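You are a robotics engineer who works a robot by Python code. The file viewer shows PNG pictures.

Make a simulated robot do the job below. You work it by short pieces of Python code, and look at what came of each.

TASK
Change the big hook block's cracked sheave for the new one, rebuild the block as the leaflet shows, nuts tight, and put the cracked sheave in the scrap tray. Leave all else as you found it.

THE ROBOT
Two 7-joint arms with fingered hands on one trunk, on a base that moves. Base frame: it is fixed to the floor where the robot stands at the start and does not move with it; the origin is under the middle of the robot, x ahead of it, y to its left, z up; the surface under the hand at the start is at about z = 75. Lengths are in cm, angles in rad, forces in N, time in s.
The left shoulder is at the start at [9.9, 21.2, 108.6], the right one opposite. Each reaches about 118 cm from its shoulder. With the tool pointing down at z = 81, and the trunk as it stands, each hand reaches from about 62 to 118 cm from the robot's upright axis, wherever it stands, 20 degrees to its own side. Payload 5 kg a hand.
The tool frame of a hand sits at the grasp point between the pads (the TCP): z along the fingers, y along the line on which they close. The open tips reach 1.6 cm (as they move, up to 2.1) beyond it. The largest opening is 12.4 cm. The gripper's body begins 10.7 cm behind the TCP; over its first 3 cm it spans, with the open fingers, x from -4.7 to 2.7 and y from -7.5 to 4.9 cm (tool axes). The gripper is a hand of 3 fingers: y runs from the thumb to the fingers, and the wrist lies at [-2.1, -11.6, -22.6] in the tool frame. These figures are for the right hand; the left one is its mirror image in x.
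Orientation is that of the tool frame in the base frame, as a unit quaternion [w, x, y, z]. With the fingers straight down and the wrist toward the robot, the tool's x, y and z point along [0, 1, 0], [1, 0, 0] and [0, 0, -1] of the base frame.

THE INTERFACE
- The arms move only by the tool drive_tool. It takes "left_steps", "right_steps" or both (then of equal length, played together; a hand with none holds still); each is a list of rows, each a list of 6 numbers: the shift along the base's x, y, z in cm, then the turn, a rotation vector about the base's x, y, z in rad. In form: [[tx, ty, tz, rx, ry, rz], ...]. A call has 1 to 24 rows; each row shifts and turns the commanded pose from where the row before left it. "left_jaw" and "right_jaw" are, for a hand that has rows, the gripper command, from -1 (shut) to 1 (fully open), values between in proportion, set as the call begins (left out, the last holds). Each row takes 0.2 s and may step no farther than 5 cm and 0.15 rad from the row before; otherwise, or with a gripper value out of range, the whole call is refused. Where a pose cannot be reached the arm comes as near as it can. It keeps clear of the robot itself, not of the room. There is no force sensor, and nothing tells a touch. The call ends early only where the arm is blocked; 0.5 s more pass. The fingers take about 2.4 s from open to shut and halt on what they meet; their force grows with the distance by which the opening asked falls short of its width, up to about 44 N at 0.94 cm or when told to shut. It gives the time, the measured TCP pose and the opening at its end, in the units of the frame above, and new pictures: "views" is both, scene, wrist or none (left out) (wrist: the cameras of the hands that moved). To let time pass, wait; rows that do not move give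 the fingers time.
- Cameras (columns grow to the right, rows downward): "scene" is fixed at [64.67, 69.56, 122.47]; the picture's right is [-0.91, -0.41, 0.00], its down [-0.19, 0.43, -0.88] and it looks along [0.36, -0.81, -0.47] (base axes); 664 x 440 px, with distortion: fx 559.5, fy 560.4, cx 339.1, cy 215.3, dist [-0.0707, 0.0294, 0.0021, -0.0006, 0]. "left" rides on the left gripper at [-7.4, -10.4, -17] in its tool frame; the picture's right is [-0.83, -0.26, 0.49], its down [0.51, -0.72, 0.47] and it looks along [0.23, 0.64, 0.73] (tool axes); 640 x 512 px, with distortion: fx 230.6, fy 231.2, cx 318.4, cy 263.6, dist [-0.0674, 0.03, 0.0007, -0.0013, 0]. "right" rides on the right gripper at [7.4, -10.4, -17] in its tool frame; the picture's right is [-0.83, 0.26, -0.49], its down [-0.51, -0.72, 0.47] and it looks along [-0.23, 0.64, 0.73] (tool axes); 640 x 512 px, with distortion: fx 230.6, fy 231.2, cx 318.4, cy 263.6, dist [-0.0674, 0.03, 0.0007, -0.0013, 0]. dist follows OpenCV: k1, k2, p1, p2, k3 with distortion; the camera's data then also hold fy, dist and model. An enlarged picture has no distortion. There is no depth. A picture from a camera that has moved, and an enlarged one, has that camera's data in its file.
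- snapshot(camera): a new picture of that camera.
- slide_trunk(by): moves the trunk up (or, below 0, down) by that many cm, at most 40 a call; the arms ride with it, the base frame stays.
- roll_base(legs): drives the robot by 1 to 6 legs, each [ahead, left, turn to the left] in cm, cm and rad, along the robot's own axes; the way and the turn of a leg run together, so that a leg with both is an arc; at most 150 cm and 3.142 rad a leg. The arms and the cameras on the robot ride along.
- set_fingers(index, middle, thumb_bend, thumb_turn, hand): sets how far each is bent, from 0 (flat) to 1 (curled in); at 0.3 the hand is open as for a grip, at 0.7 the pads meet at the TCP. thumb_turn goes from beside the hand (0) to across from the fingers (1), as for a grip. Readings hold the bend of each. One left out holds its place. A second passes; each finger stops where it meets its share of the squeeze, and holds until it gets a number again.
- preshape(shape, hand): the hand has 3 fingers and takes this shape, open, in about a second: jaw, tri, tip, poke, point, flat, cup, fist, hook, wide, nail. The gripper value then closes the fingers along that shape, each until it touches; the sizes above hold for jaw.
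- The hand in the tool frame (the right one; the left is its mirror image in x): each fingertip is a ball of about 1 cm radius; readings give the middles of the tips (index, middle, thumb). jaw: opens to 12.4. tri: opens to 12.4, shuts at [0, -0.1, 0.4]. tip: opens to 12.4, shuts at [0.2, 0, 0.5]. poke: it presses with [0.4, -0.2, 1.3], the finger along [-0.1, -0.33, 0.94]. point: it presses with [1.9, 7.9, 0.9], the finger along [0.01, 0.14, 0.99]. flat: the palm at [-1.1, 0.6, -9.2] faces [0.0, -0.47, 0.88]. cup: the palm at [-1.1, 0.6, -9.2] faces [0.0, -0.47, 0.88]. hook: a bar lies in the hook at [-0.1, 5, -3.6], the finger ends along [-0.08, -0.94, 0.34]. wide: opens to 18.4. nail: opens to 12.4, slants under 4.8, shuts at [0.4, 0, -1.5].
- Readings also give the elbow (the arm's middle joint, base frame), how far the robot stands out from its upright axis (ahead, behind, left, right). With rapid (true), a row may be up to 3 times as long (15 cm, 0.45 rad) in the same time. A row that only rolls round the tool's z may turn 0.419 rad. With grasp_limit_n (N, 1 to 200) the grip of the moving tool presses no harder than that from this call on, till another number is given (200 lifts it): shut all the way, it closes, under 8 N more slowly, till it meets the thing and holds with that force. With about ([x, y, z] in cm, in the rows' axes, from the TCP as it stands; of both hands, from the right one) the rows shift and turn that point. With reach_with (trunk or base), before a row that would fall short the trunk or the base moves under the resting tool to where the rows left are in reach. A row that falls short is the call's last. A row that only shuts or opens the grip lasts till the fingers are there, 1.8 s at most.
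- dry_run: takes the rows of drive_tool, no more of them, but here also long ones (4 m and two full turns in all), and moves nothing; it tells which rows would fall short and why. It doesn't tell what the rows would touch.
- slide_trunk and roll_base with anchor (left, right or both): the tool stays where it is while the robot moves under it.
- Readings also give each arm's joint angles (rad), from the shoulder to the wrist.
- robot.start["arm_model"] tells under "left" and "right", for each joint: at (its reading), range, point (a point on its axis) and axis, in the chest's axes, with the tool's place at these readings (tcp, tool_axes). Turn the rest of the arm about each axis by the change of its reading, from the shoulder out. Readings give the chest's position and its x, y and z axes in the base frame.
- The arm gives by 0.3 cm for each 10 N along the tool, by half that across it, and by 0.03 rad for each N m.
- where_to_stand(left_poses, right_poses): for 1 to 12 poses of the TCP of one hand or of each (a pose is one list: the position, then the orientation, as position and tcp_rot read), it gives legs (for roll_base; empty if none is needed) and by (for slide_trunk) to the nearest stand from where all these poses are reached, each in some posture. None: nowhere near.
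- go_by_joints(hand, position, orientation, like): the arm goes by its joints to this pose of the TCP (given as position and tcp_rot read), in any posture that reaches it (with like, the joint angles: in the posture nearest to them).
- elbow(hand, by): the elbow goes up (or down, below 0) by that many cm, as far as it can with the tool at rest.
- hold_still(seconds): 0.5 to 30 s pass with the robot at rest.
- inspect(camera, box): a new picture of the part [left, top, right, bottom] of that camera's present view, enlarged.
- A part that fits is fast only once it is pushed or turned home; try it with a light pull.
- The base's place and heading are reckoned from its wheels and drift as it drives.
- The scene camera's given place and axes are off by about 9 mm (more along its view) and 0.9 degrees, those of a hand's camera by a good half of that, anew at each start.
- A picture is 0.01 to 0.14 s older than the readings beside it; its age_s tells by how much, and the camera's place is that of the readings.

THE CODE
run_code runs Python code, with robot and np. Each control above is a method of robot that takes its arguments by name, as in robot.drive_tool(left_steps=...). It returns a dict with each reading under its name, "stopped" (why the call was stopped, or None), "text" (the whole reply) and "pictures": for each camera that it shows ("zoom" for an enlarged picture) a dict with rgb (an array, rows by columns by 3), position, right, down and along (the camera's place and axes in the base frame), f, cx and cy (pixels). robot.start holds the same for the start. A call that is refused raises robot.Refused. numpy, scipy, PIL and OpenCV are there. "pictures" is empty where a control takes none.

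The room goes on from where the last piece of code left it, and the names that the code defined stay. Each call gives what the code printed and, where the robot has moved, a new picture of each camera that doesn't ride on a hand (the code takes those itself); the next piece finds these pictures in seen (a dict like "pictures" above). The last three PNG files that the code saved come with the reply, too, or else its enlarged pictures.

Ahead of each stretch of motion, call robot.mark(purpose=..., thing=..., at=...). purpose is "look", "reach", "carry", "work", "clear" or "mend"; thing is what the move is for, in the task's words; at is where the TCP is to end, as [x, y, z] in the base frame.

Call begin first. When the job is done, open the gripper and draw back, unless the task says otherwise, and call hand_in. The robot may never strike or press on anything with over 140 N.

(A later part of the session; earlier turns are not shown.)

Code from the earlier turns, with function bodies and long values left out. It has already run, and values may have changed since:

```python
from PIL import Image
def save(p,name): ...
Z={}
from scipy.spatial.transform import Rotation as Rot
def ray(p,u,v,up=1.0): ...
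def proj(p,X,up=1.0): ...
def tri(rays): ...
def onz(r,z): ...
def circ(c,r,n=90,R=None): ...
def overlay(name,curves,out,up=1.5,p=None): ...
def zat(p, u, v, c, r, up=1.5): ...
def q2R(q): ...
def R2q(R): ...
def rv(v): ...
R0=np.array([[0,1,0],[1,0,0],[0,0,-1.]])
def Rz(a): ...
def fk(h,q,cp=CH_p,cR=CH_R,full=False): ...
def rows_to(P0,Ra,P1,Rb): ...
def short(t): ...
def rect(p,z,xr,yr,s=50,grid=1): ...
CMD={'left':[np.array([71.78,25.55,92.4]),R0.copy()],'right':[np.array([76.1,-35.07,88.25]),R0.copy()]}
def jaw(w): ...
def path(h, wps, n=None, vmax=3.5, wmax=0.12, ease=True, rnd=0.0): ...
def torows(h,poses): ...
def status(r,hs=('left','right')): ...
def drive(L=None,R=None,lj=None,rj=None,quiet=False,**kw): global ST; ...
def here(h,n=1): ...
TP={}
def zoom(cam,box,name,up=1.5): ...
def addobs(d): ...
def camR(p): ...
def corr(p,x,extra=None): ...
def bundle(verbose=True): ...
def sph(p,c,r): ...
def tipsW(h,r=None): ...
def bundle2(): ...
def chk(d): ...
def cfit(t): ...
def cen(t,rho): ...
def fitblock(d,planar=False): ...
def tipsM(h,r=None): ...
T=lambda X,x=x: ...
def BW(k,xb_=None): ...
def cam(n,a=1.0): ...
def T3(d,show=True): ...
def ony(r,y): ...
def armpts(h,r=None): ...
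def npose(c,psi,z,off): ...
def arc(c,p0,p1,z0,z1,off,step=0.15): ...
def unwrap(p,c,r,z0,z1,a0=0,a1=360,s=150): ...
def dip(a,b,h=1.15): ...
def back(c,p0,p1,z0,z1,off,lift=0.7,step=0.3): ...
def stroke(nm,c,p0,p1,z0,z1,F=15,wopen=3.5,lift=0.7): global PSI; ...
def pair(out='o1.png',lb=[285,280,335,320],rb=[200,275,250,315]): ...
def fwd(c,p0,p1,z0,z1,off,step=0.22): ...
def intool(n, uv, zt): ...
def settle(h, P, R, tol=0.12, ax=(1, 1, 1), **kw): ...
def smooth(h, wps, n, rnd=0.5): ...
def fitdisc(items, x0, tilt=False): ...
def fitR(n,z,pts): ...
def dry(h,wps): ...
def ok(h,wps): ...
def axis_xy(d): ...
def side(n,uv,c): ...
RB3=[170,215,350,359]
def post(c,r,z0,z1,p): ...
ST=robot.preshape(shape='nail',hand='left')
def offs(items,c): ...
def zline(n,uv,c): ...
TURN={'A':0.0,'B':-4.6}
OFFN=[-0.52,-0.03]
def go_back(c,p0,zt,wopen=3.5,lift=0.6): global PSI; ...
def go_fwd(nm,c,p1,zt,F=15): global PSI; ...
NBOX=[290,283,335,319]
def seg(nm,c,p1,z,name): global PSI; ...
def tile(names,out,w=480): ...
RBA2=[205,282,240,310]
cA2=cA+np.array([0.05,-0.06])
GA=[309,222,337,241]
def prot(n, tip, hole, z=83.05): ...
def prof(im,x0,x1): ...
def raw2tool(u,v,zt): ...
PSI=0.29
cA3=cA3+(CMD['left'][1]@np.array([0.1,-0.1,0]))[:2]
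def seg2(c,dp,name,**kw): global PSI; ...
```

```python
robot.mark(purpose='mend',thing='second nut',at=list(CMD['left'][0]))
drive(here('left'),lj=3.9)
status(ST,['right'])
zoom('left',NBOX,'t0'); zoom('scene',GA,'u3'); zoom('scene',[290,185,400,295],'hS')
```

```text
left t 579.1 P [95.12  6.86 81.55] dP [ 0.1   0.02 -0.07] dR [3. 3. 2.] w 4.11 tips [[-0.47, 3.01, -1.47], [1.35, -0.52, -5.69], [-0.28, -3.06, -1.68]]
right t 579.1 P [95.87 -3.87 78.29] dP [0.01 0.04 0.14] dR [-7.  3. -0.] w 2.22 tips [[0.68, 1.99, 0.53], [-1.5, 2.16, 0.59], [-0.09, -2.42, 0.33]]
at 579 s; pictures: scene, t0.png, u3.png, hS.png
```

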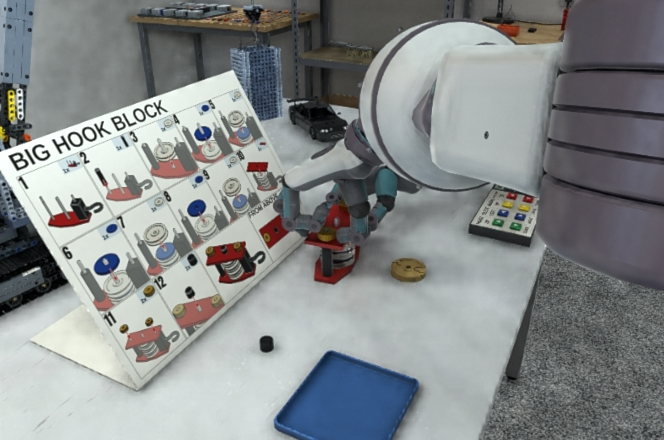

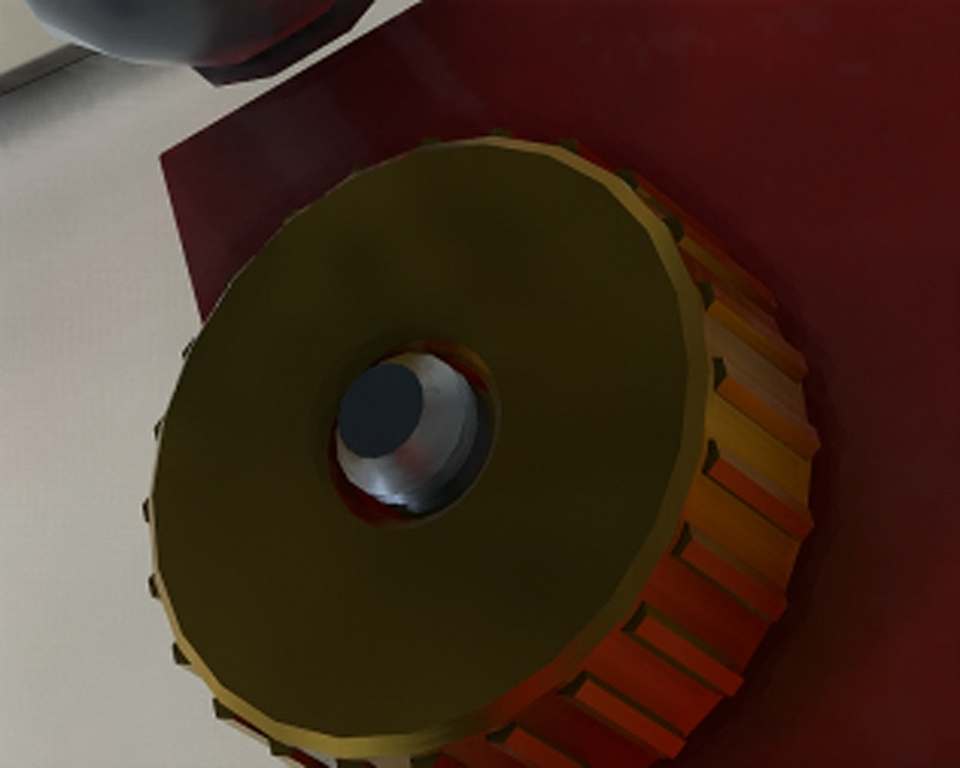

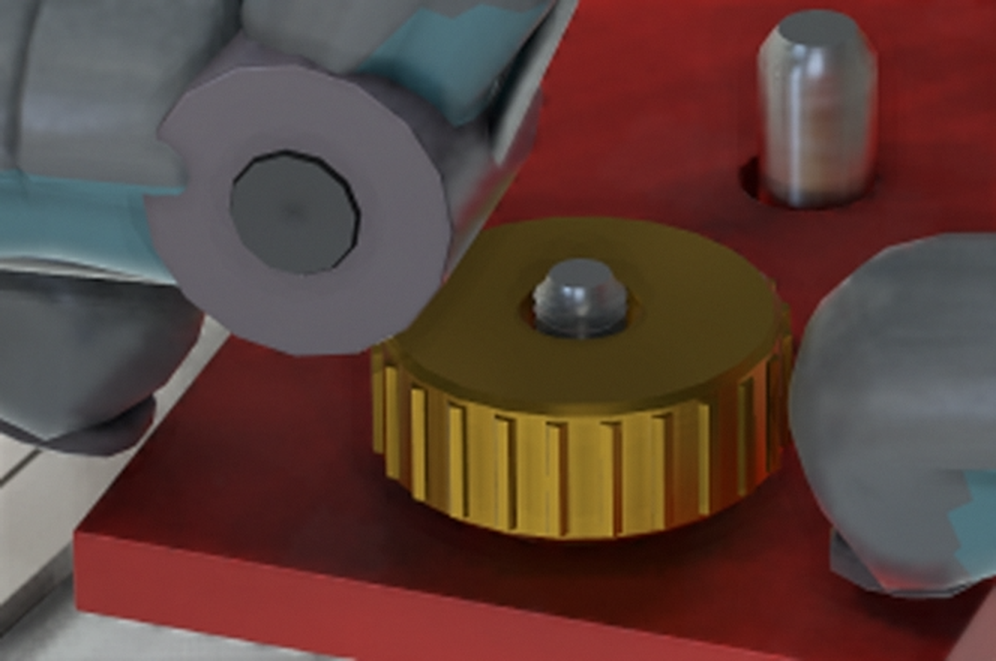

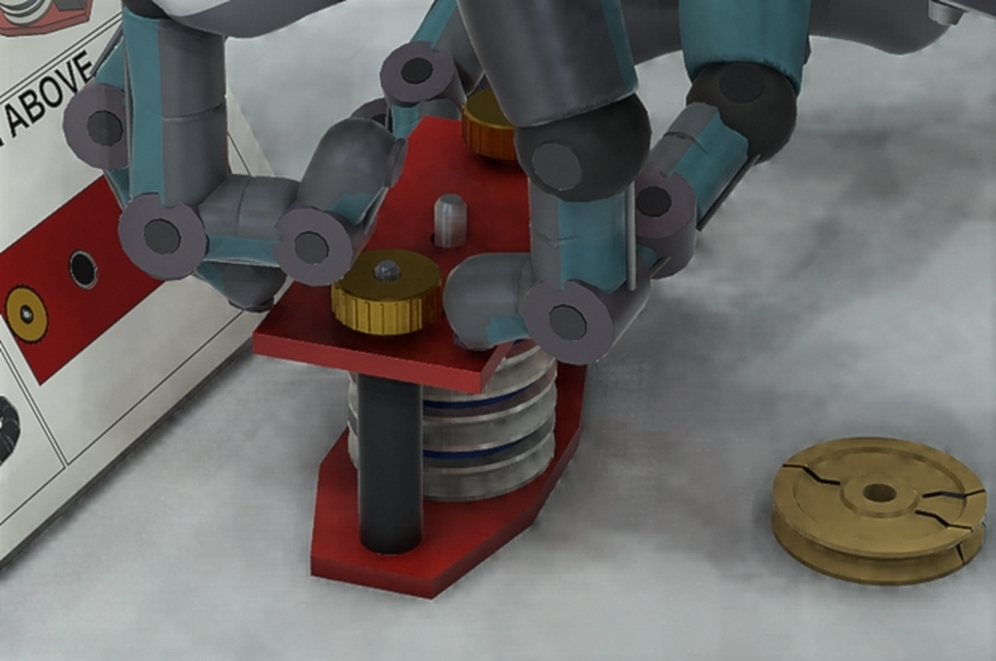

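```python
Z['A_before']=Z['u3']
XA=T3({'t0':(414,434),'u3':(581,311)})
robot.mark(purpose='reach',thing='second nut',at=[95.0,5.9,83.5])
drive([(CMD['left'][0]+np.array([0,-0.1*k,z]),CMD['left'][1]) for k,z in enumerate((0.8,2.0,3.1,3.6))],quiet=True)
ST=robot.preshape(shape='jaw',hand='left')
cJ=XA[:2]+np.array([-0.25,0.0]); OFFJ=[0.35,-0.1]
P1,R1=npose(cJ,0.45,84.9,OFFJ)
drive(path('left',[(P1,R1)],n=8),lj=3.6,grasp_limit_n=15); PSI=0.45
zoom('left',[280,270,355,330],'hL'); zoom('scene',[280,185,380,265],'hS')
```

```text
[94.91  6.1  83.09] [0.03 0.03]
left t 583.4 P [95.1   5.84 84.8 ] dP [ 0.2   0.02 -0.1 ] dR [-1.  6. -1.] w 3.84 tips [[-0.92, 2.6, 0.49], [1.65, 2.76, 0.56], [0.0, -3.19, 0.35]]
at 583 s; pictures: scene, hL.png, hS.png
```

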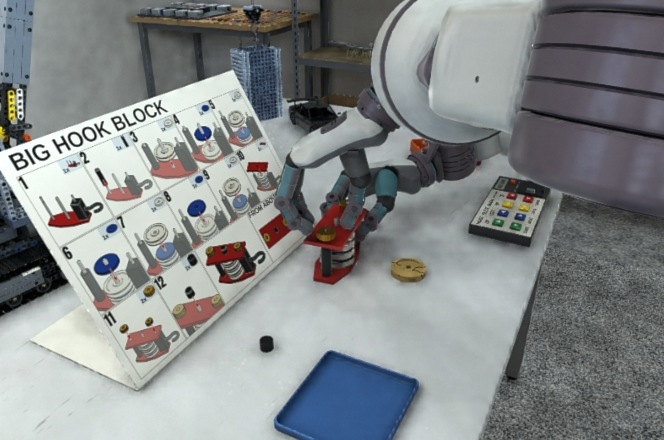

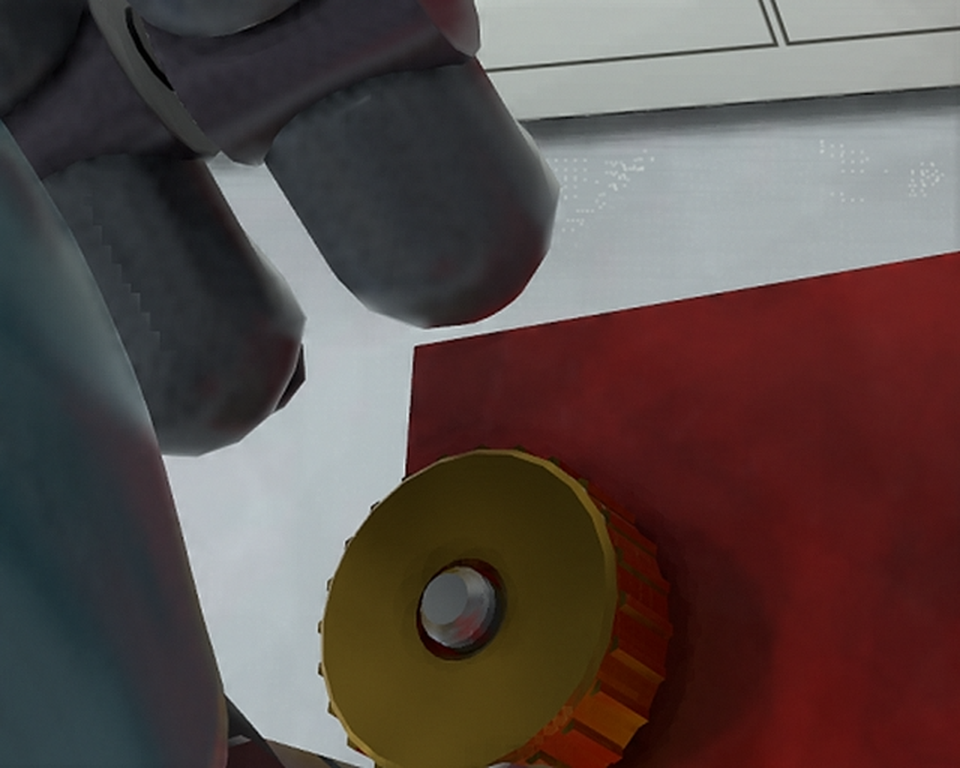

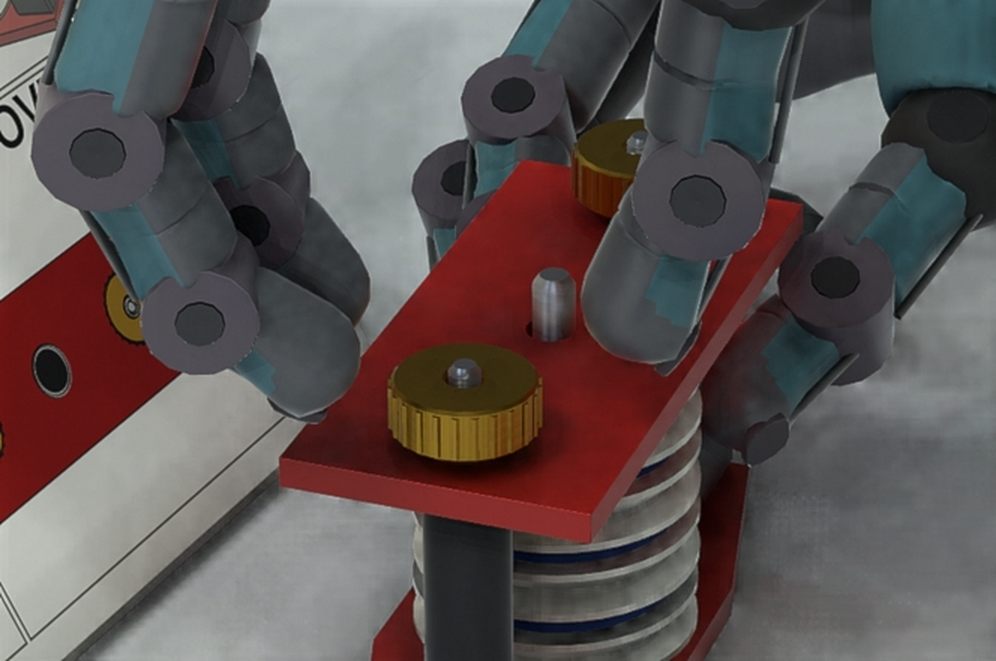

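```python
X=T3({'hL':(461,610),'hS':(464,378)}); Pm,Rm=TP['hL'][2:]; e=Rm.T@(X-Pm); print(e, raw2tool(280+461/12.8,270+610/12.8,Pm[2]-83.05))
d=(Rm@np.array([e[0]-0.33,e[1]+0.05,0]))[:2]; print(d); assert np.abs(d).max()<0.5
cJ=cJ+d
drive([npose(cJ,PSI,z,OFFJ) for z in (84.4,83.9,83.6)])
settle('left',[0,0,83.45],CMD['left'][1],tol=0.1,ax=(0,0,1))
robot.mark(purpose='work',thing='second nut',at=list(CMD['left'][0]))
drive(here('left'),lj=0,grasp_limit_n=15)
JB=[285,280,345,328]; GA=[310,221,340,241]
zoom('left',JB,'t0'); zoom('scene',GA,'u0'); zoom('scene',[280,185,380,265],'hS')
```

```text
[94.95  6.25 83.15] [0.04 0.04]
[0.43 0.05 1.65] [ 0.39 -0.01  1.75]
[0.05 0.14]
left t 584.5 P [95.21  5.98 83.33] dP [ 0.26  0.02 -0.27] dR [ 1.  6. -1.] w 3.5 tips [[-0.8, 2.75, 0.48], [1.56, 2.8, 0.5], [-0.06, -2.87, 0.41]]
left t 585.0 P [95.16  5.95 83.63] dP [ 0.21 -0.01 -0.09] dR [ 1.  6. -1.] w 3.5 tips [[-0.8, 2.75, 0.48], [1.56, 2.8, 0.5], [-0.06, -2.87, 0.41]]
left t 587.1 P [95.14  6.   83.67] dP [ 0.19  0.04 -0.05] dR [ 1.  6. -1.] w 1.62 tips [[-0.91, 1.56, 0.53], [1.44, 1.56, 0.52], [-0.09, -2.14, 0.38]]
at 587 s; pictures: scene, t0.png, u0.png, hS.png
```

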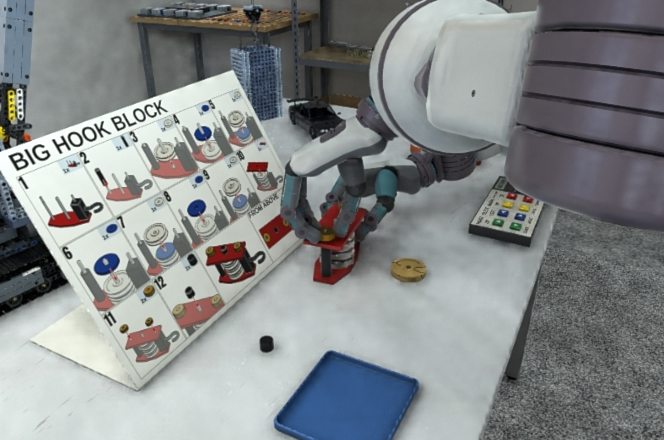

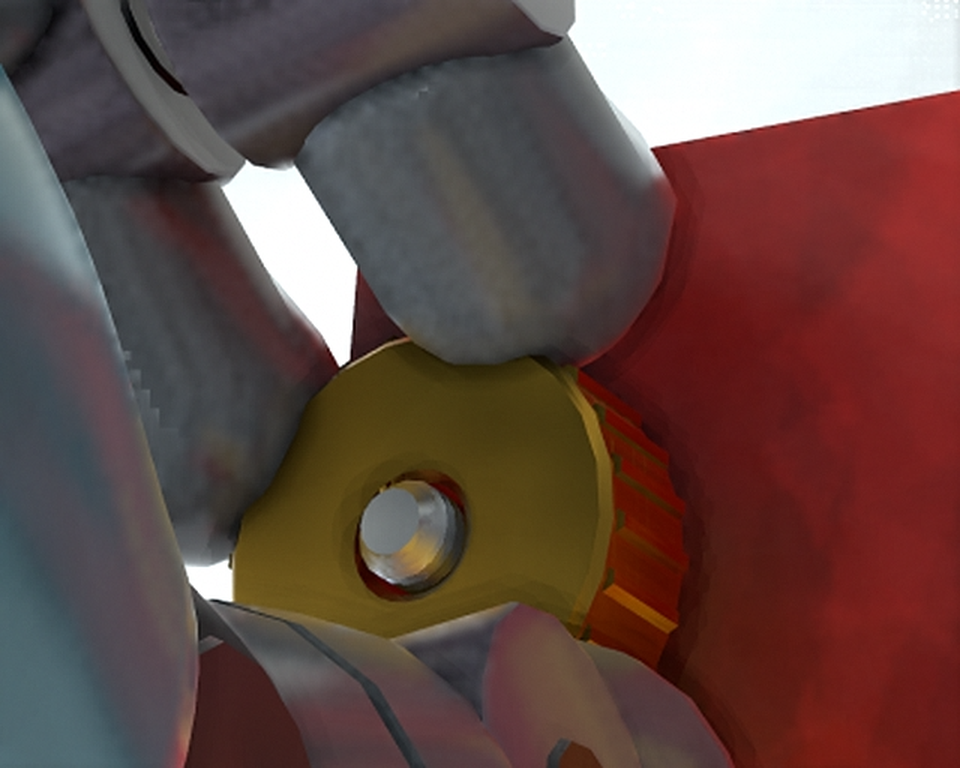

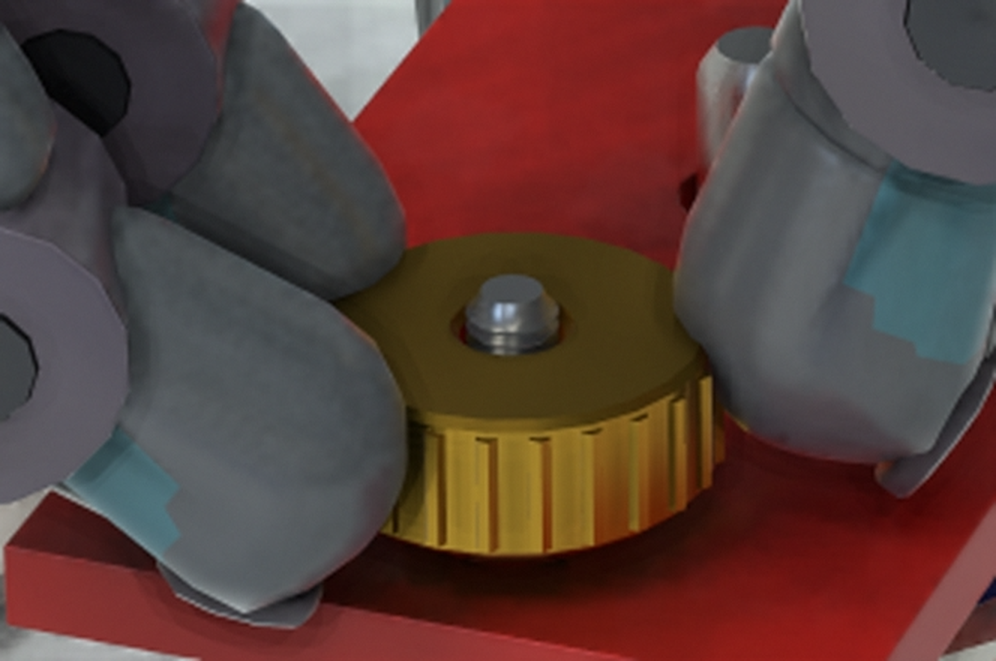

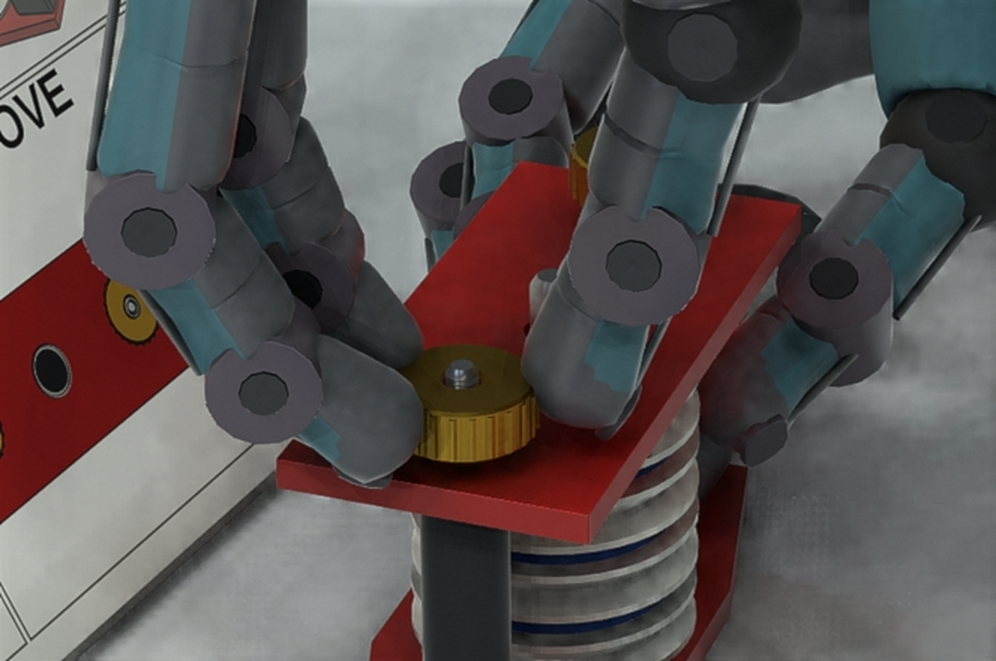

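```python
def seg3(c,dp,z,name,**kw):
    global PSI
    r=drive(arc(c,PSI,PSI-dp,CMD['left'][0][2],z,OFFJ,step=0.15),**kw); PSI-=dp
    zoom('left',JB,'t'+name); zoom('scene',GA,'u'+name)
    print('   right',r['right_position'],np.round(Rot.from_matrix(q2R(r['right_tcp_rot'])@CMD['right'][1].T).as_rotvec()*1000))
    return r['left_grip_width']>1.2
if seg3(cJ,0.2,83.6,'1'): seg3(cJ,0.2,83.6,'2')
tile(['t0','t1','t2'],'o1.png',640)
Image.fromarray(np.vstack([Z['u%d'%k]['rgb'] for k in range(3)])).save('o2.png')
```

```text
left t 588.1 P [95.05  6.01 83.58] dP [ 0.16  0.09 -0.02] dR [-2.  1. -2.] w 1.55 tips [[-0.94, 1.61, 0.54], [1.59, 1.36, 0.51], [-0.2, -2.13, 0.29]]
   right [95.85, -3.81, 78.22] [-7.  3. -0.]
left t 589.0 P [95.01  5.99 83.63] dP [0.19 0.1  0.03] dR [3. 3. 4.] w 1.57 tips [[-0.8, 1.58, 0.46], [1.59, 1.36, 0.51], [-0.21, -1.98, 0.21]]
   right [95.84, -3.8, 78.22] [-8.  2. -1.]
at 589 s; pictures: scene, u2.png, o1.png, o2.png
```

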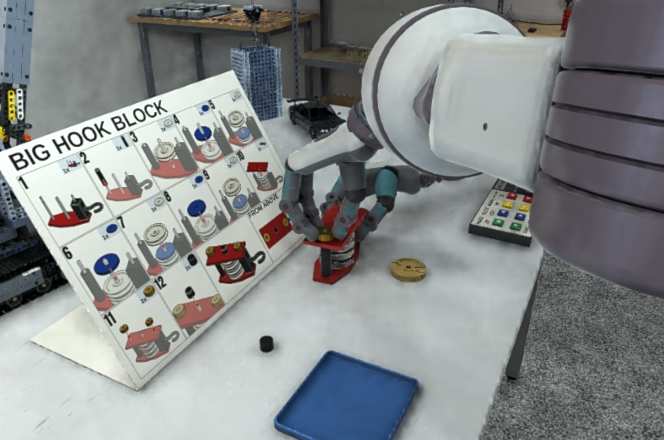

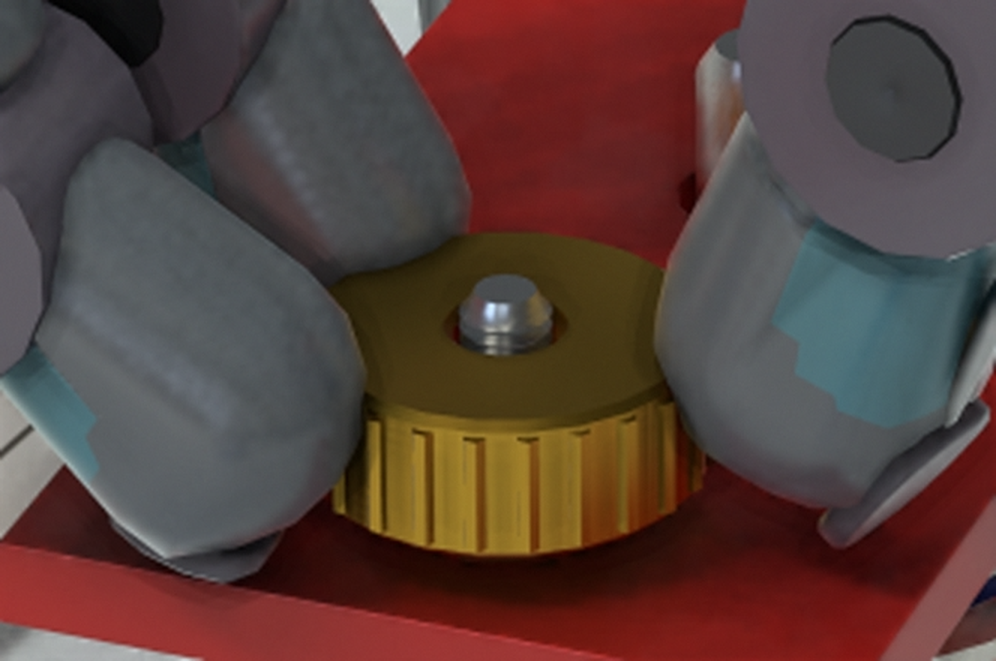

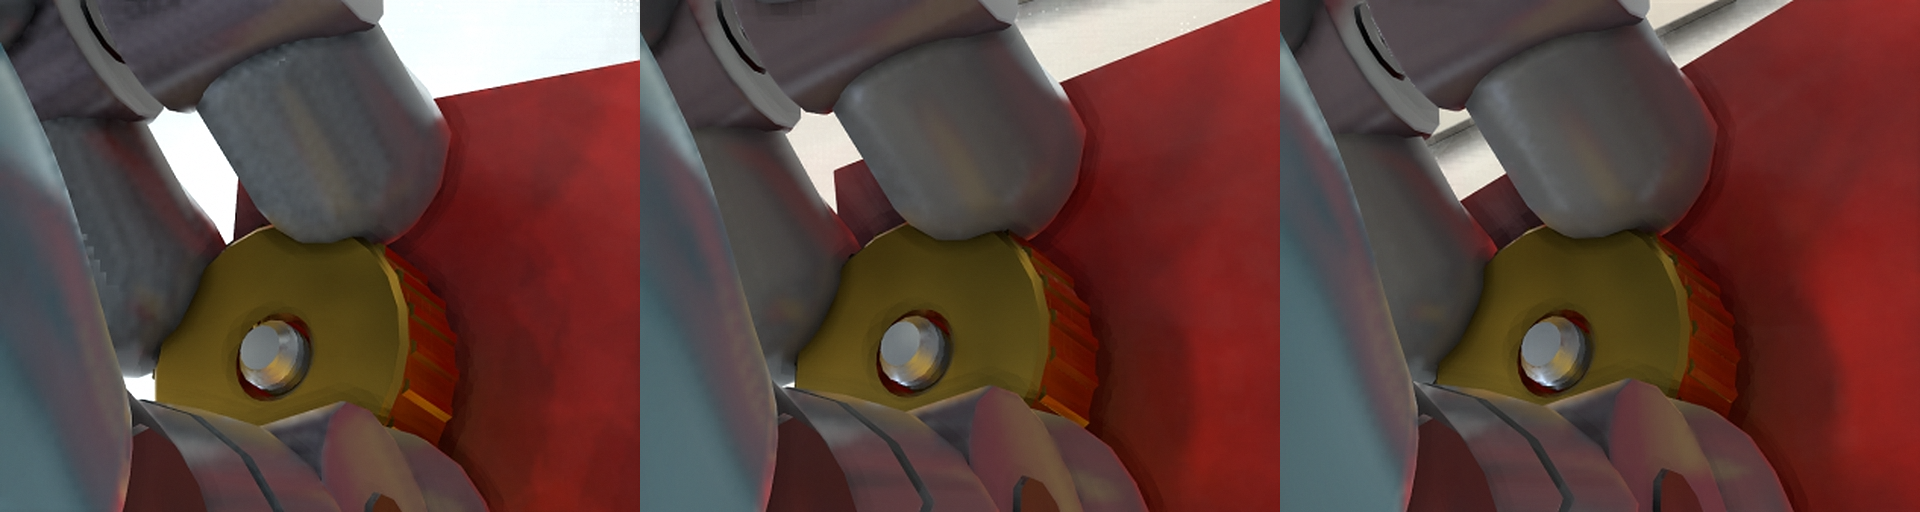

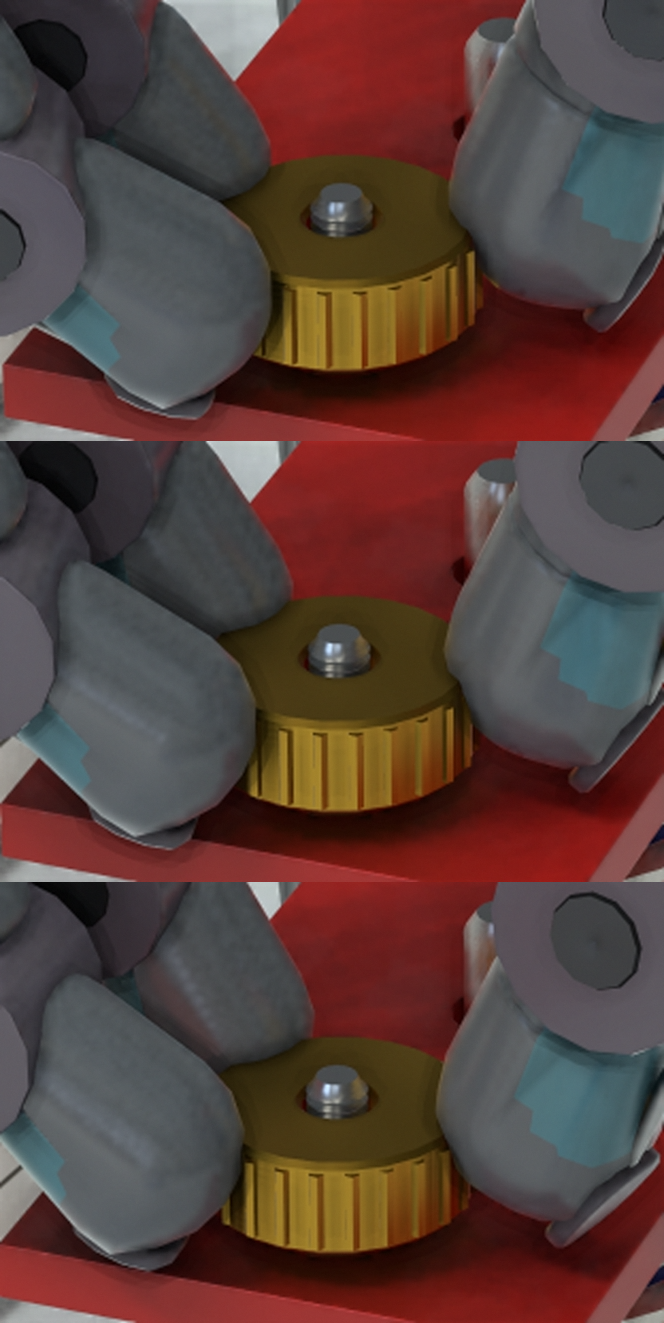

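```python
drive(here('left'),lj=0,grasp_limit_n=30); zoom('scene',GA,'u0'); zoom('left',JB,'t0')
if seg3(cJ,0.2,83.52,'1'): seg3(cJ,0.2,83.52,'2')
tile(['t0','t1','t2'],'o1.png',640)
Image.fromarray(np.vstack([Z['u%d'%k]['rgb'] for k in range(3)])).save('o2.png')
```

```text
left t 589.7 P [95.    5.85 83.52] dP [ 0.18 -0.04 -0.08] dR [-1.  1.  1.] w 1.32 tips [[-0.95, 1.38, 0.37], [1.75, 1.45, 0.47], [-0.12, -1.96, 0.4]]
left t 590.5 P [95.    5.88 84.17] dP [0.25 0.01 0.65] dR [-0. -3.  4.] w 1.12 tips [[-0.85, 0.93, 0.28], [1.55, 1.29, 0.42], [-0.13, -1.16, 0.11]]
   right [95.73, -3.62, 78.24] [-7.  1. -2.]
at 591 s; pictures: scene, u1.png, o1.png, o2.png
```

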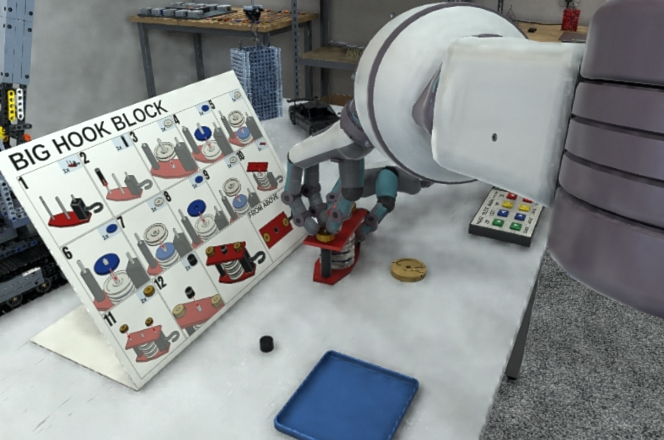

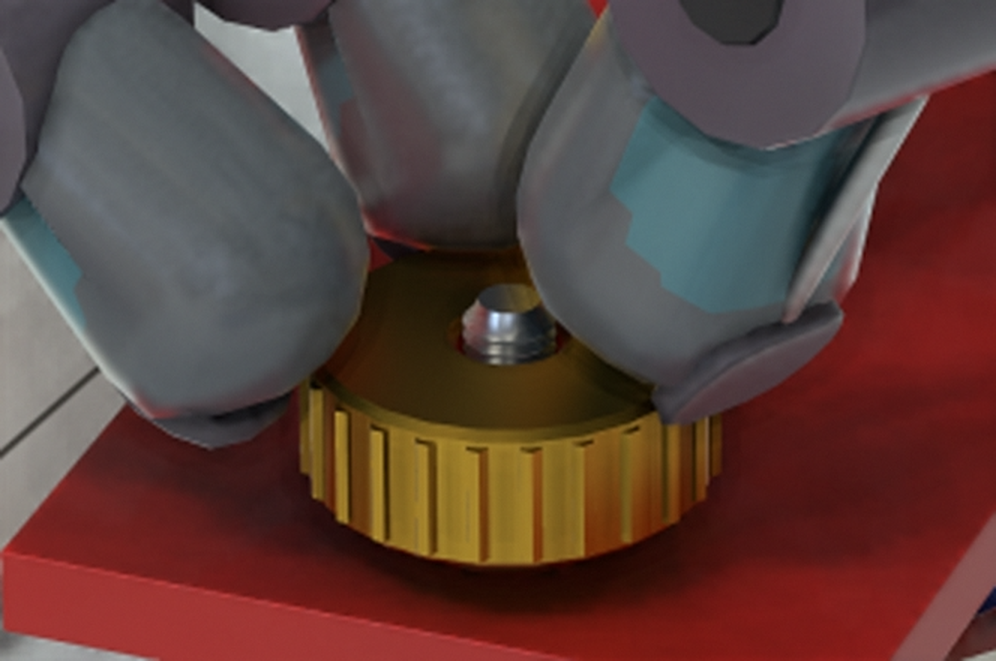

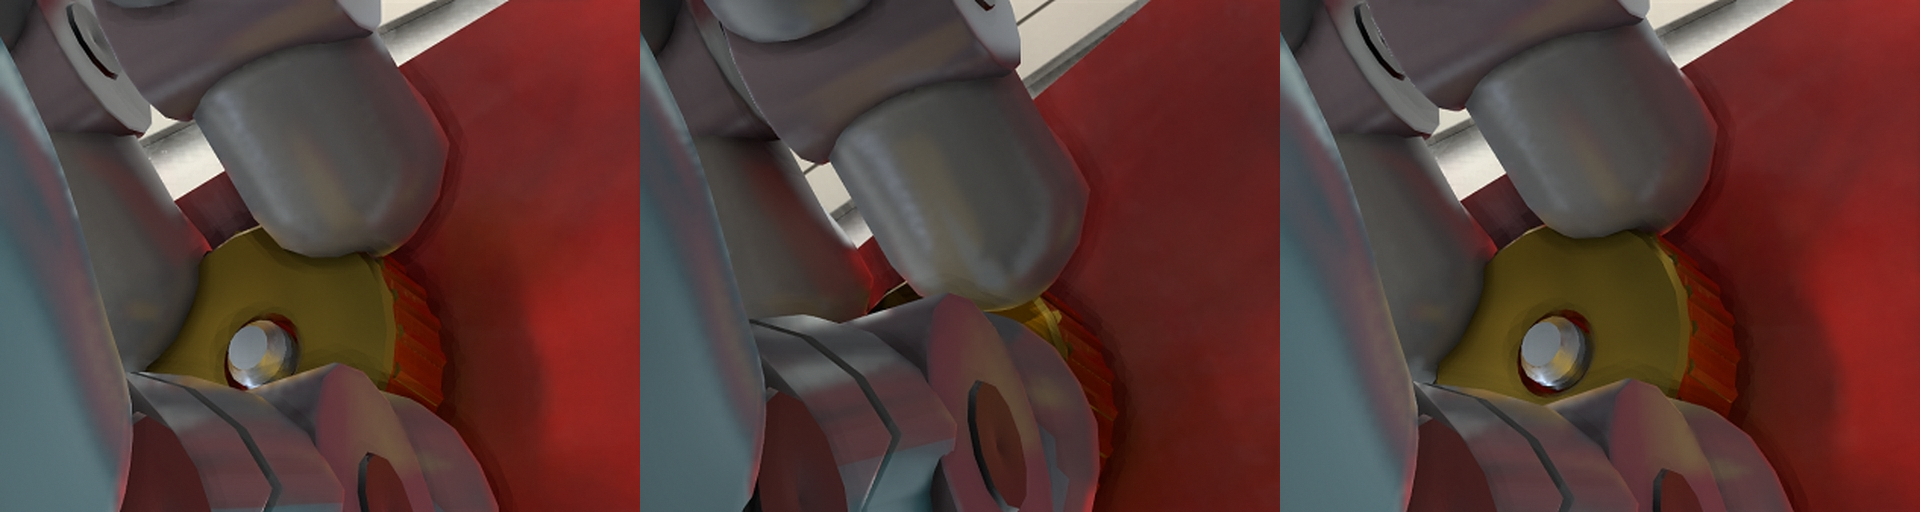

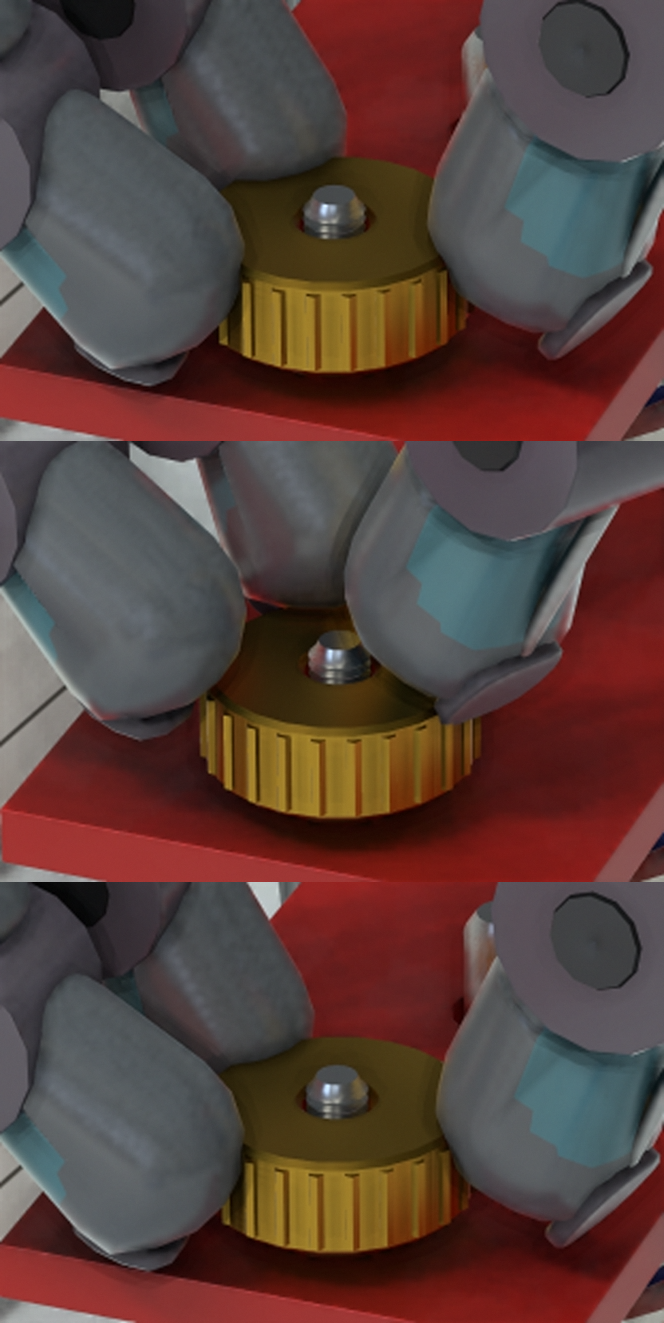

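```python
robot.mark(purpose='clear',thing='second nut',at=[95,7,86])
R1=CMD['left'][1]
drive([(np.array([94.8,5.9,84.5]),R1),(np.array([94.85,6.3,85.6]),R1),(np.array([94.9,8.0,86.2]),Rz(-0.1)@R0),(np.array([94.95,11.0,86.0]),Rz(-0.05)@R0),(np.array([95,14.5,85.0]),R0),(np.array([95,17.5,83.8]),R0),(np.array([95,19.3,83.0]),R0)],lj=4.5,grasp_limit_n=15)
robot.mark(purpose='reach',thing='cap',at=[95,24.0,75.1])
ST=robot.preshape(shape='nail',hand='left')
zoom('right',RB3,'hR')
drive(path('left',[([95,23.4,80.5],R0),([95,24.0,77.3],R0)],n=10,rnd=0.5),lj=3.0)
zoom('left',[280,260,360,340],'bL'); zoom('scene',[230,305,310,375],'bS')
```

```text
left t 592.4 P [95.13 19.28 82.96] dP [ 0.13 -0.02 -0.04] dR [-3.  0. -6.] w 4.53 tips [[-0.79, 3.14, 0.51], [1.52, 3.17, 0.5], [-0.04, -3.38, 0.43]]
left t 595.9 P [95.17 24.   77.22] dP [ 0.17  0.   -0.08] dR [-1.  1. -3.] w 3.08 tips [[-0.4, 2.47, -1.5], [1.29, -0.53, -5.59], [-0.4, -2.5, -1.66]]
at 596 s; pictures: scene, hR.png, bL.png, bS.png
```

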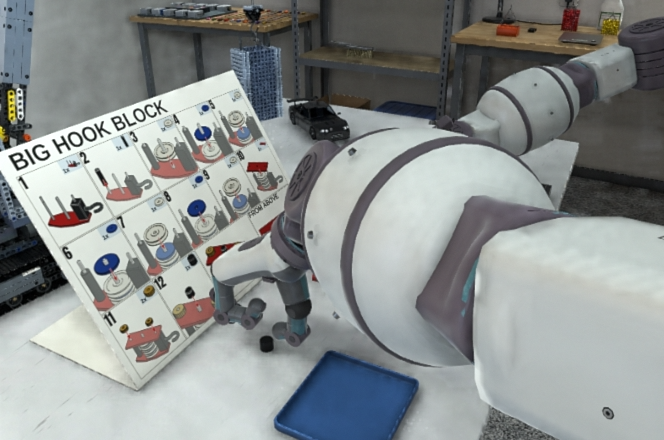

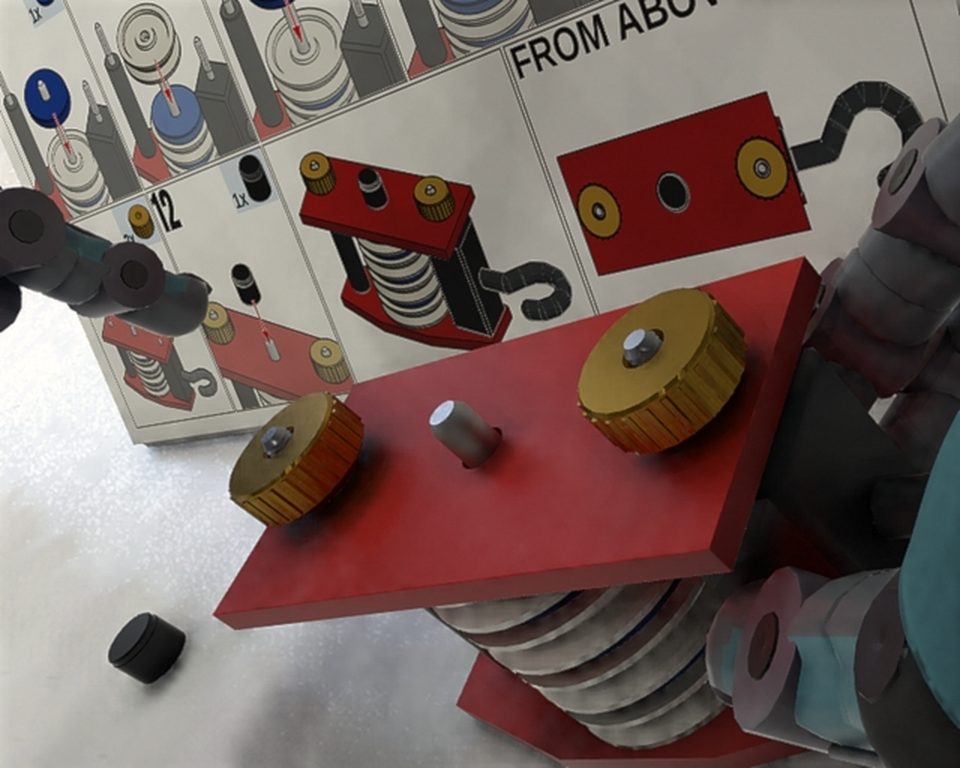

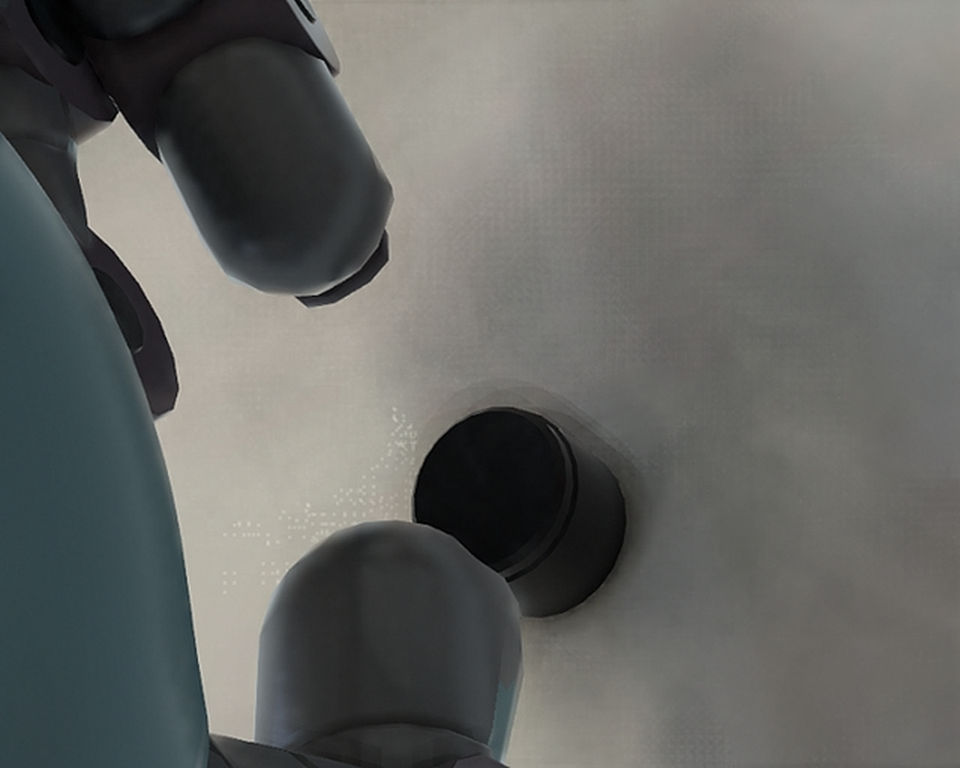

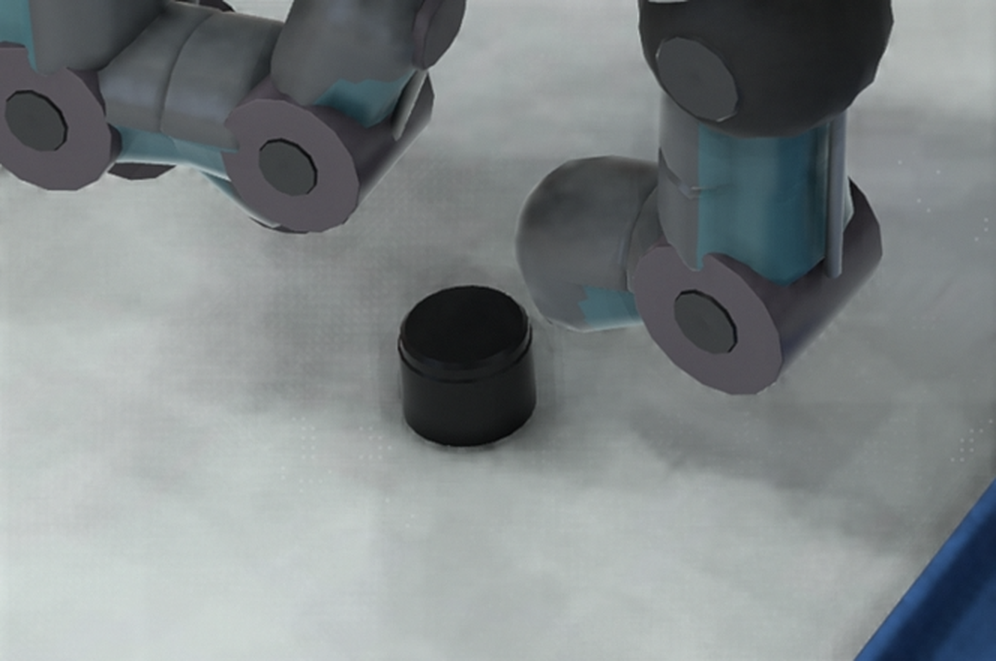

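```python
X=T3({'bL':(489,492),'bS':(465,324)}); Pm,Rm=TP['bL'][2:]; e=Rm.T@(X-Pm); e2=raw2tool(270+489/9.6,260+492/9.6,Pm[2]-76.33); print(e,e2)
Z['axR']=Z['hR']; TP['axR']=TP['hR']; AXP=onz(ray(cam('axR'),441,411,1.5),82.77); print('axle',AXP)
em=(e+e2)/2; d=(Rm@np.array([em[0]+0.55,em[1]+0.05,0]))[:2]; print(d); assert np.abs(d).max()<0.4
xy=CMD['left'][0][:2]+d
drive([(np.array([*xy,z]),R0) for z in (76.6,75.8,75.25,75.05)])
drive(here('left'),lj=0,grasp_limit_n=12)
robot.mark(purpose='carry',thing='cap',at=[95.1,2.1,81.7])
drive([(np.array([*xy,z]),R0) for z in (75.7,76.5,77.4)])
zoom('left',[280,260,360,340],'bL'); zoom('scene',[230,295,310,365],'bS')
```

```text
[95.05 23.56 76.35] [0.07 0.07]
[-0.44 -0.12  0.87] [-0.64 -0.23  0.89]
axle [95.76  1.73 82.77]
[-0.12  0.01]
left t 597.0 P [95.15 24.12 75.07] dP [0.27 0.11 0.02] dR [-1.  1. -3.] w 3.01 tips [[-0.4, 2.47, -1.5], [1.34, -0.46, -5.67], [-0.27, -2.62, -1.64]]
left t 599.4 P [95.15 24.04 75.05] dP [0.27 0.03 0.  ] dR [-1.  1. -6.] w 1.08 tips [[-0.6, 1.3, -1.54], [1.36, -0.44, -7.08], [-0.32, -1.77, -1.68]]
left t 600.5 P [95.1  24.03 77.42] dP [0.22 0.02 0.02] dR [-1.  1. -6.] w 0.98 tips [[-0.61, 1.27, -1.41], [1.36, -0.27, -7.07], [-0.32, -1.77, -1.68]]
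at 600 s; pictures: scene, bL.png, bS.png
```

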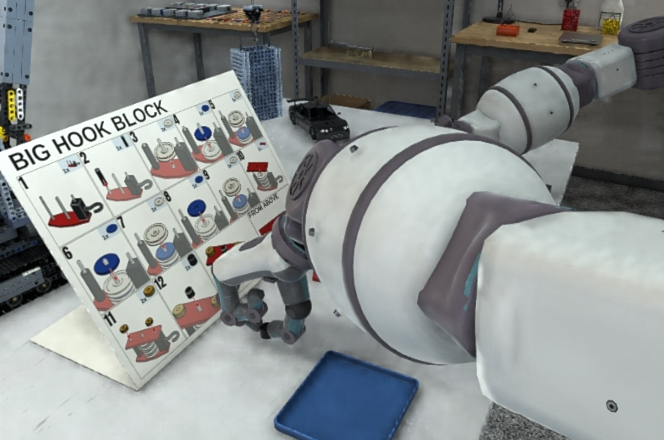

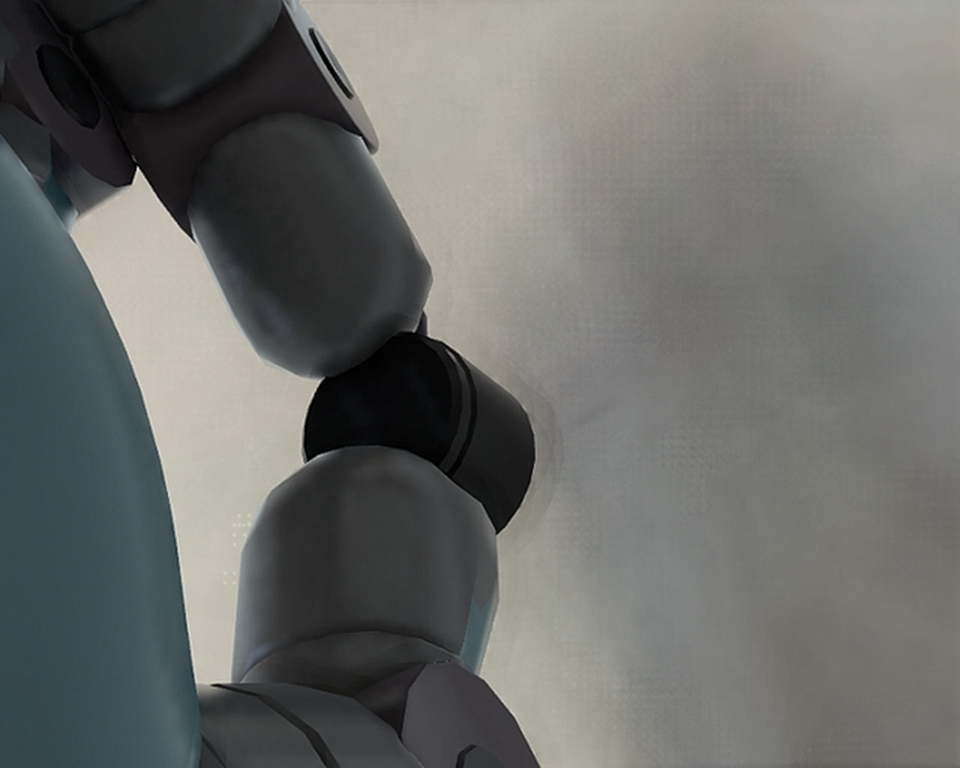

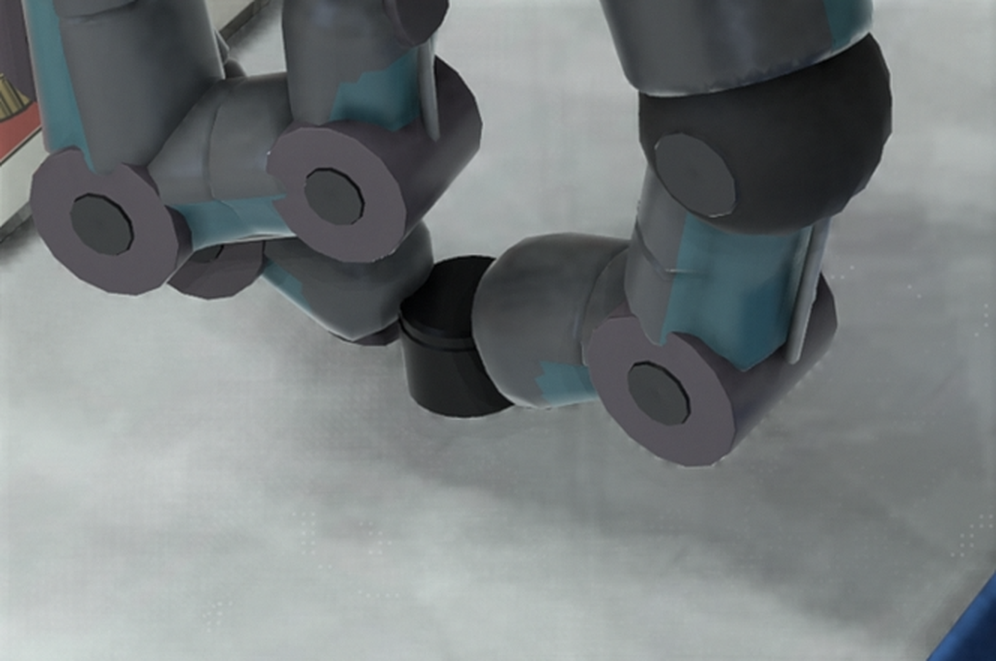

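```python
RC=Rz(0.08)@R0; PH=np.array([95.05,2.17,83.4])
drive(path('left',[([94.9,23.0,81.0],R0),([94.9,15,85.0],Rz(0.03)@R0),([95.0,4.5,85.2],RC),([95.05,2.17,84.6],RC),(PH,RC)],vmax=3.0,rnd=0.5))
RBC=[222,262,287,314]; SBC=[305,185,365,245]
zoom('right',RBC,'hR'); zoom('left',[285,275,355,331],'hL'); zoom('scene',SBC,'hS')
```

```text
left t 603.2 P [95.24  2.27 83.25] dP [ 0.19  0.1  -0.15] dR [3. 0. 1.] w 0.96 tips [[-0.61, 1.27, -1.41], [1.36, -0.27, -7.07], [-0.32, -1.77, -1.68]]
at 603 s; pictures: scene, hR.png, hL.png, hS.png
```

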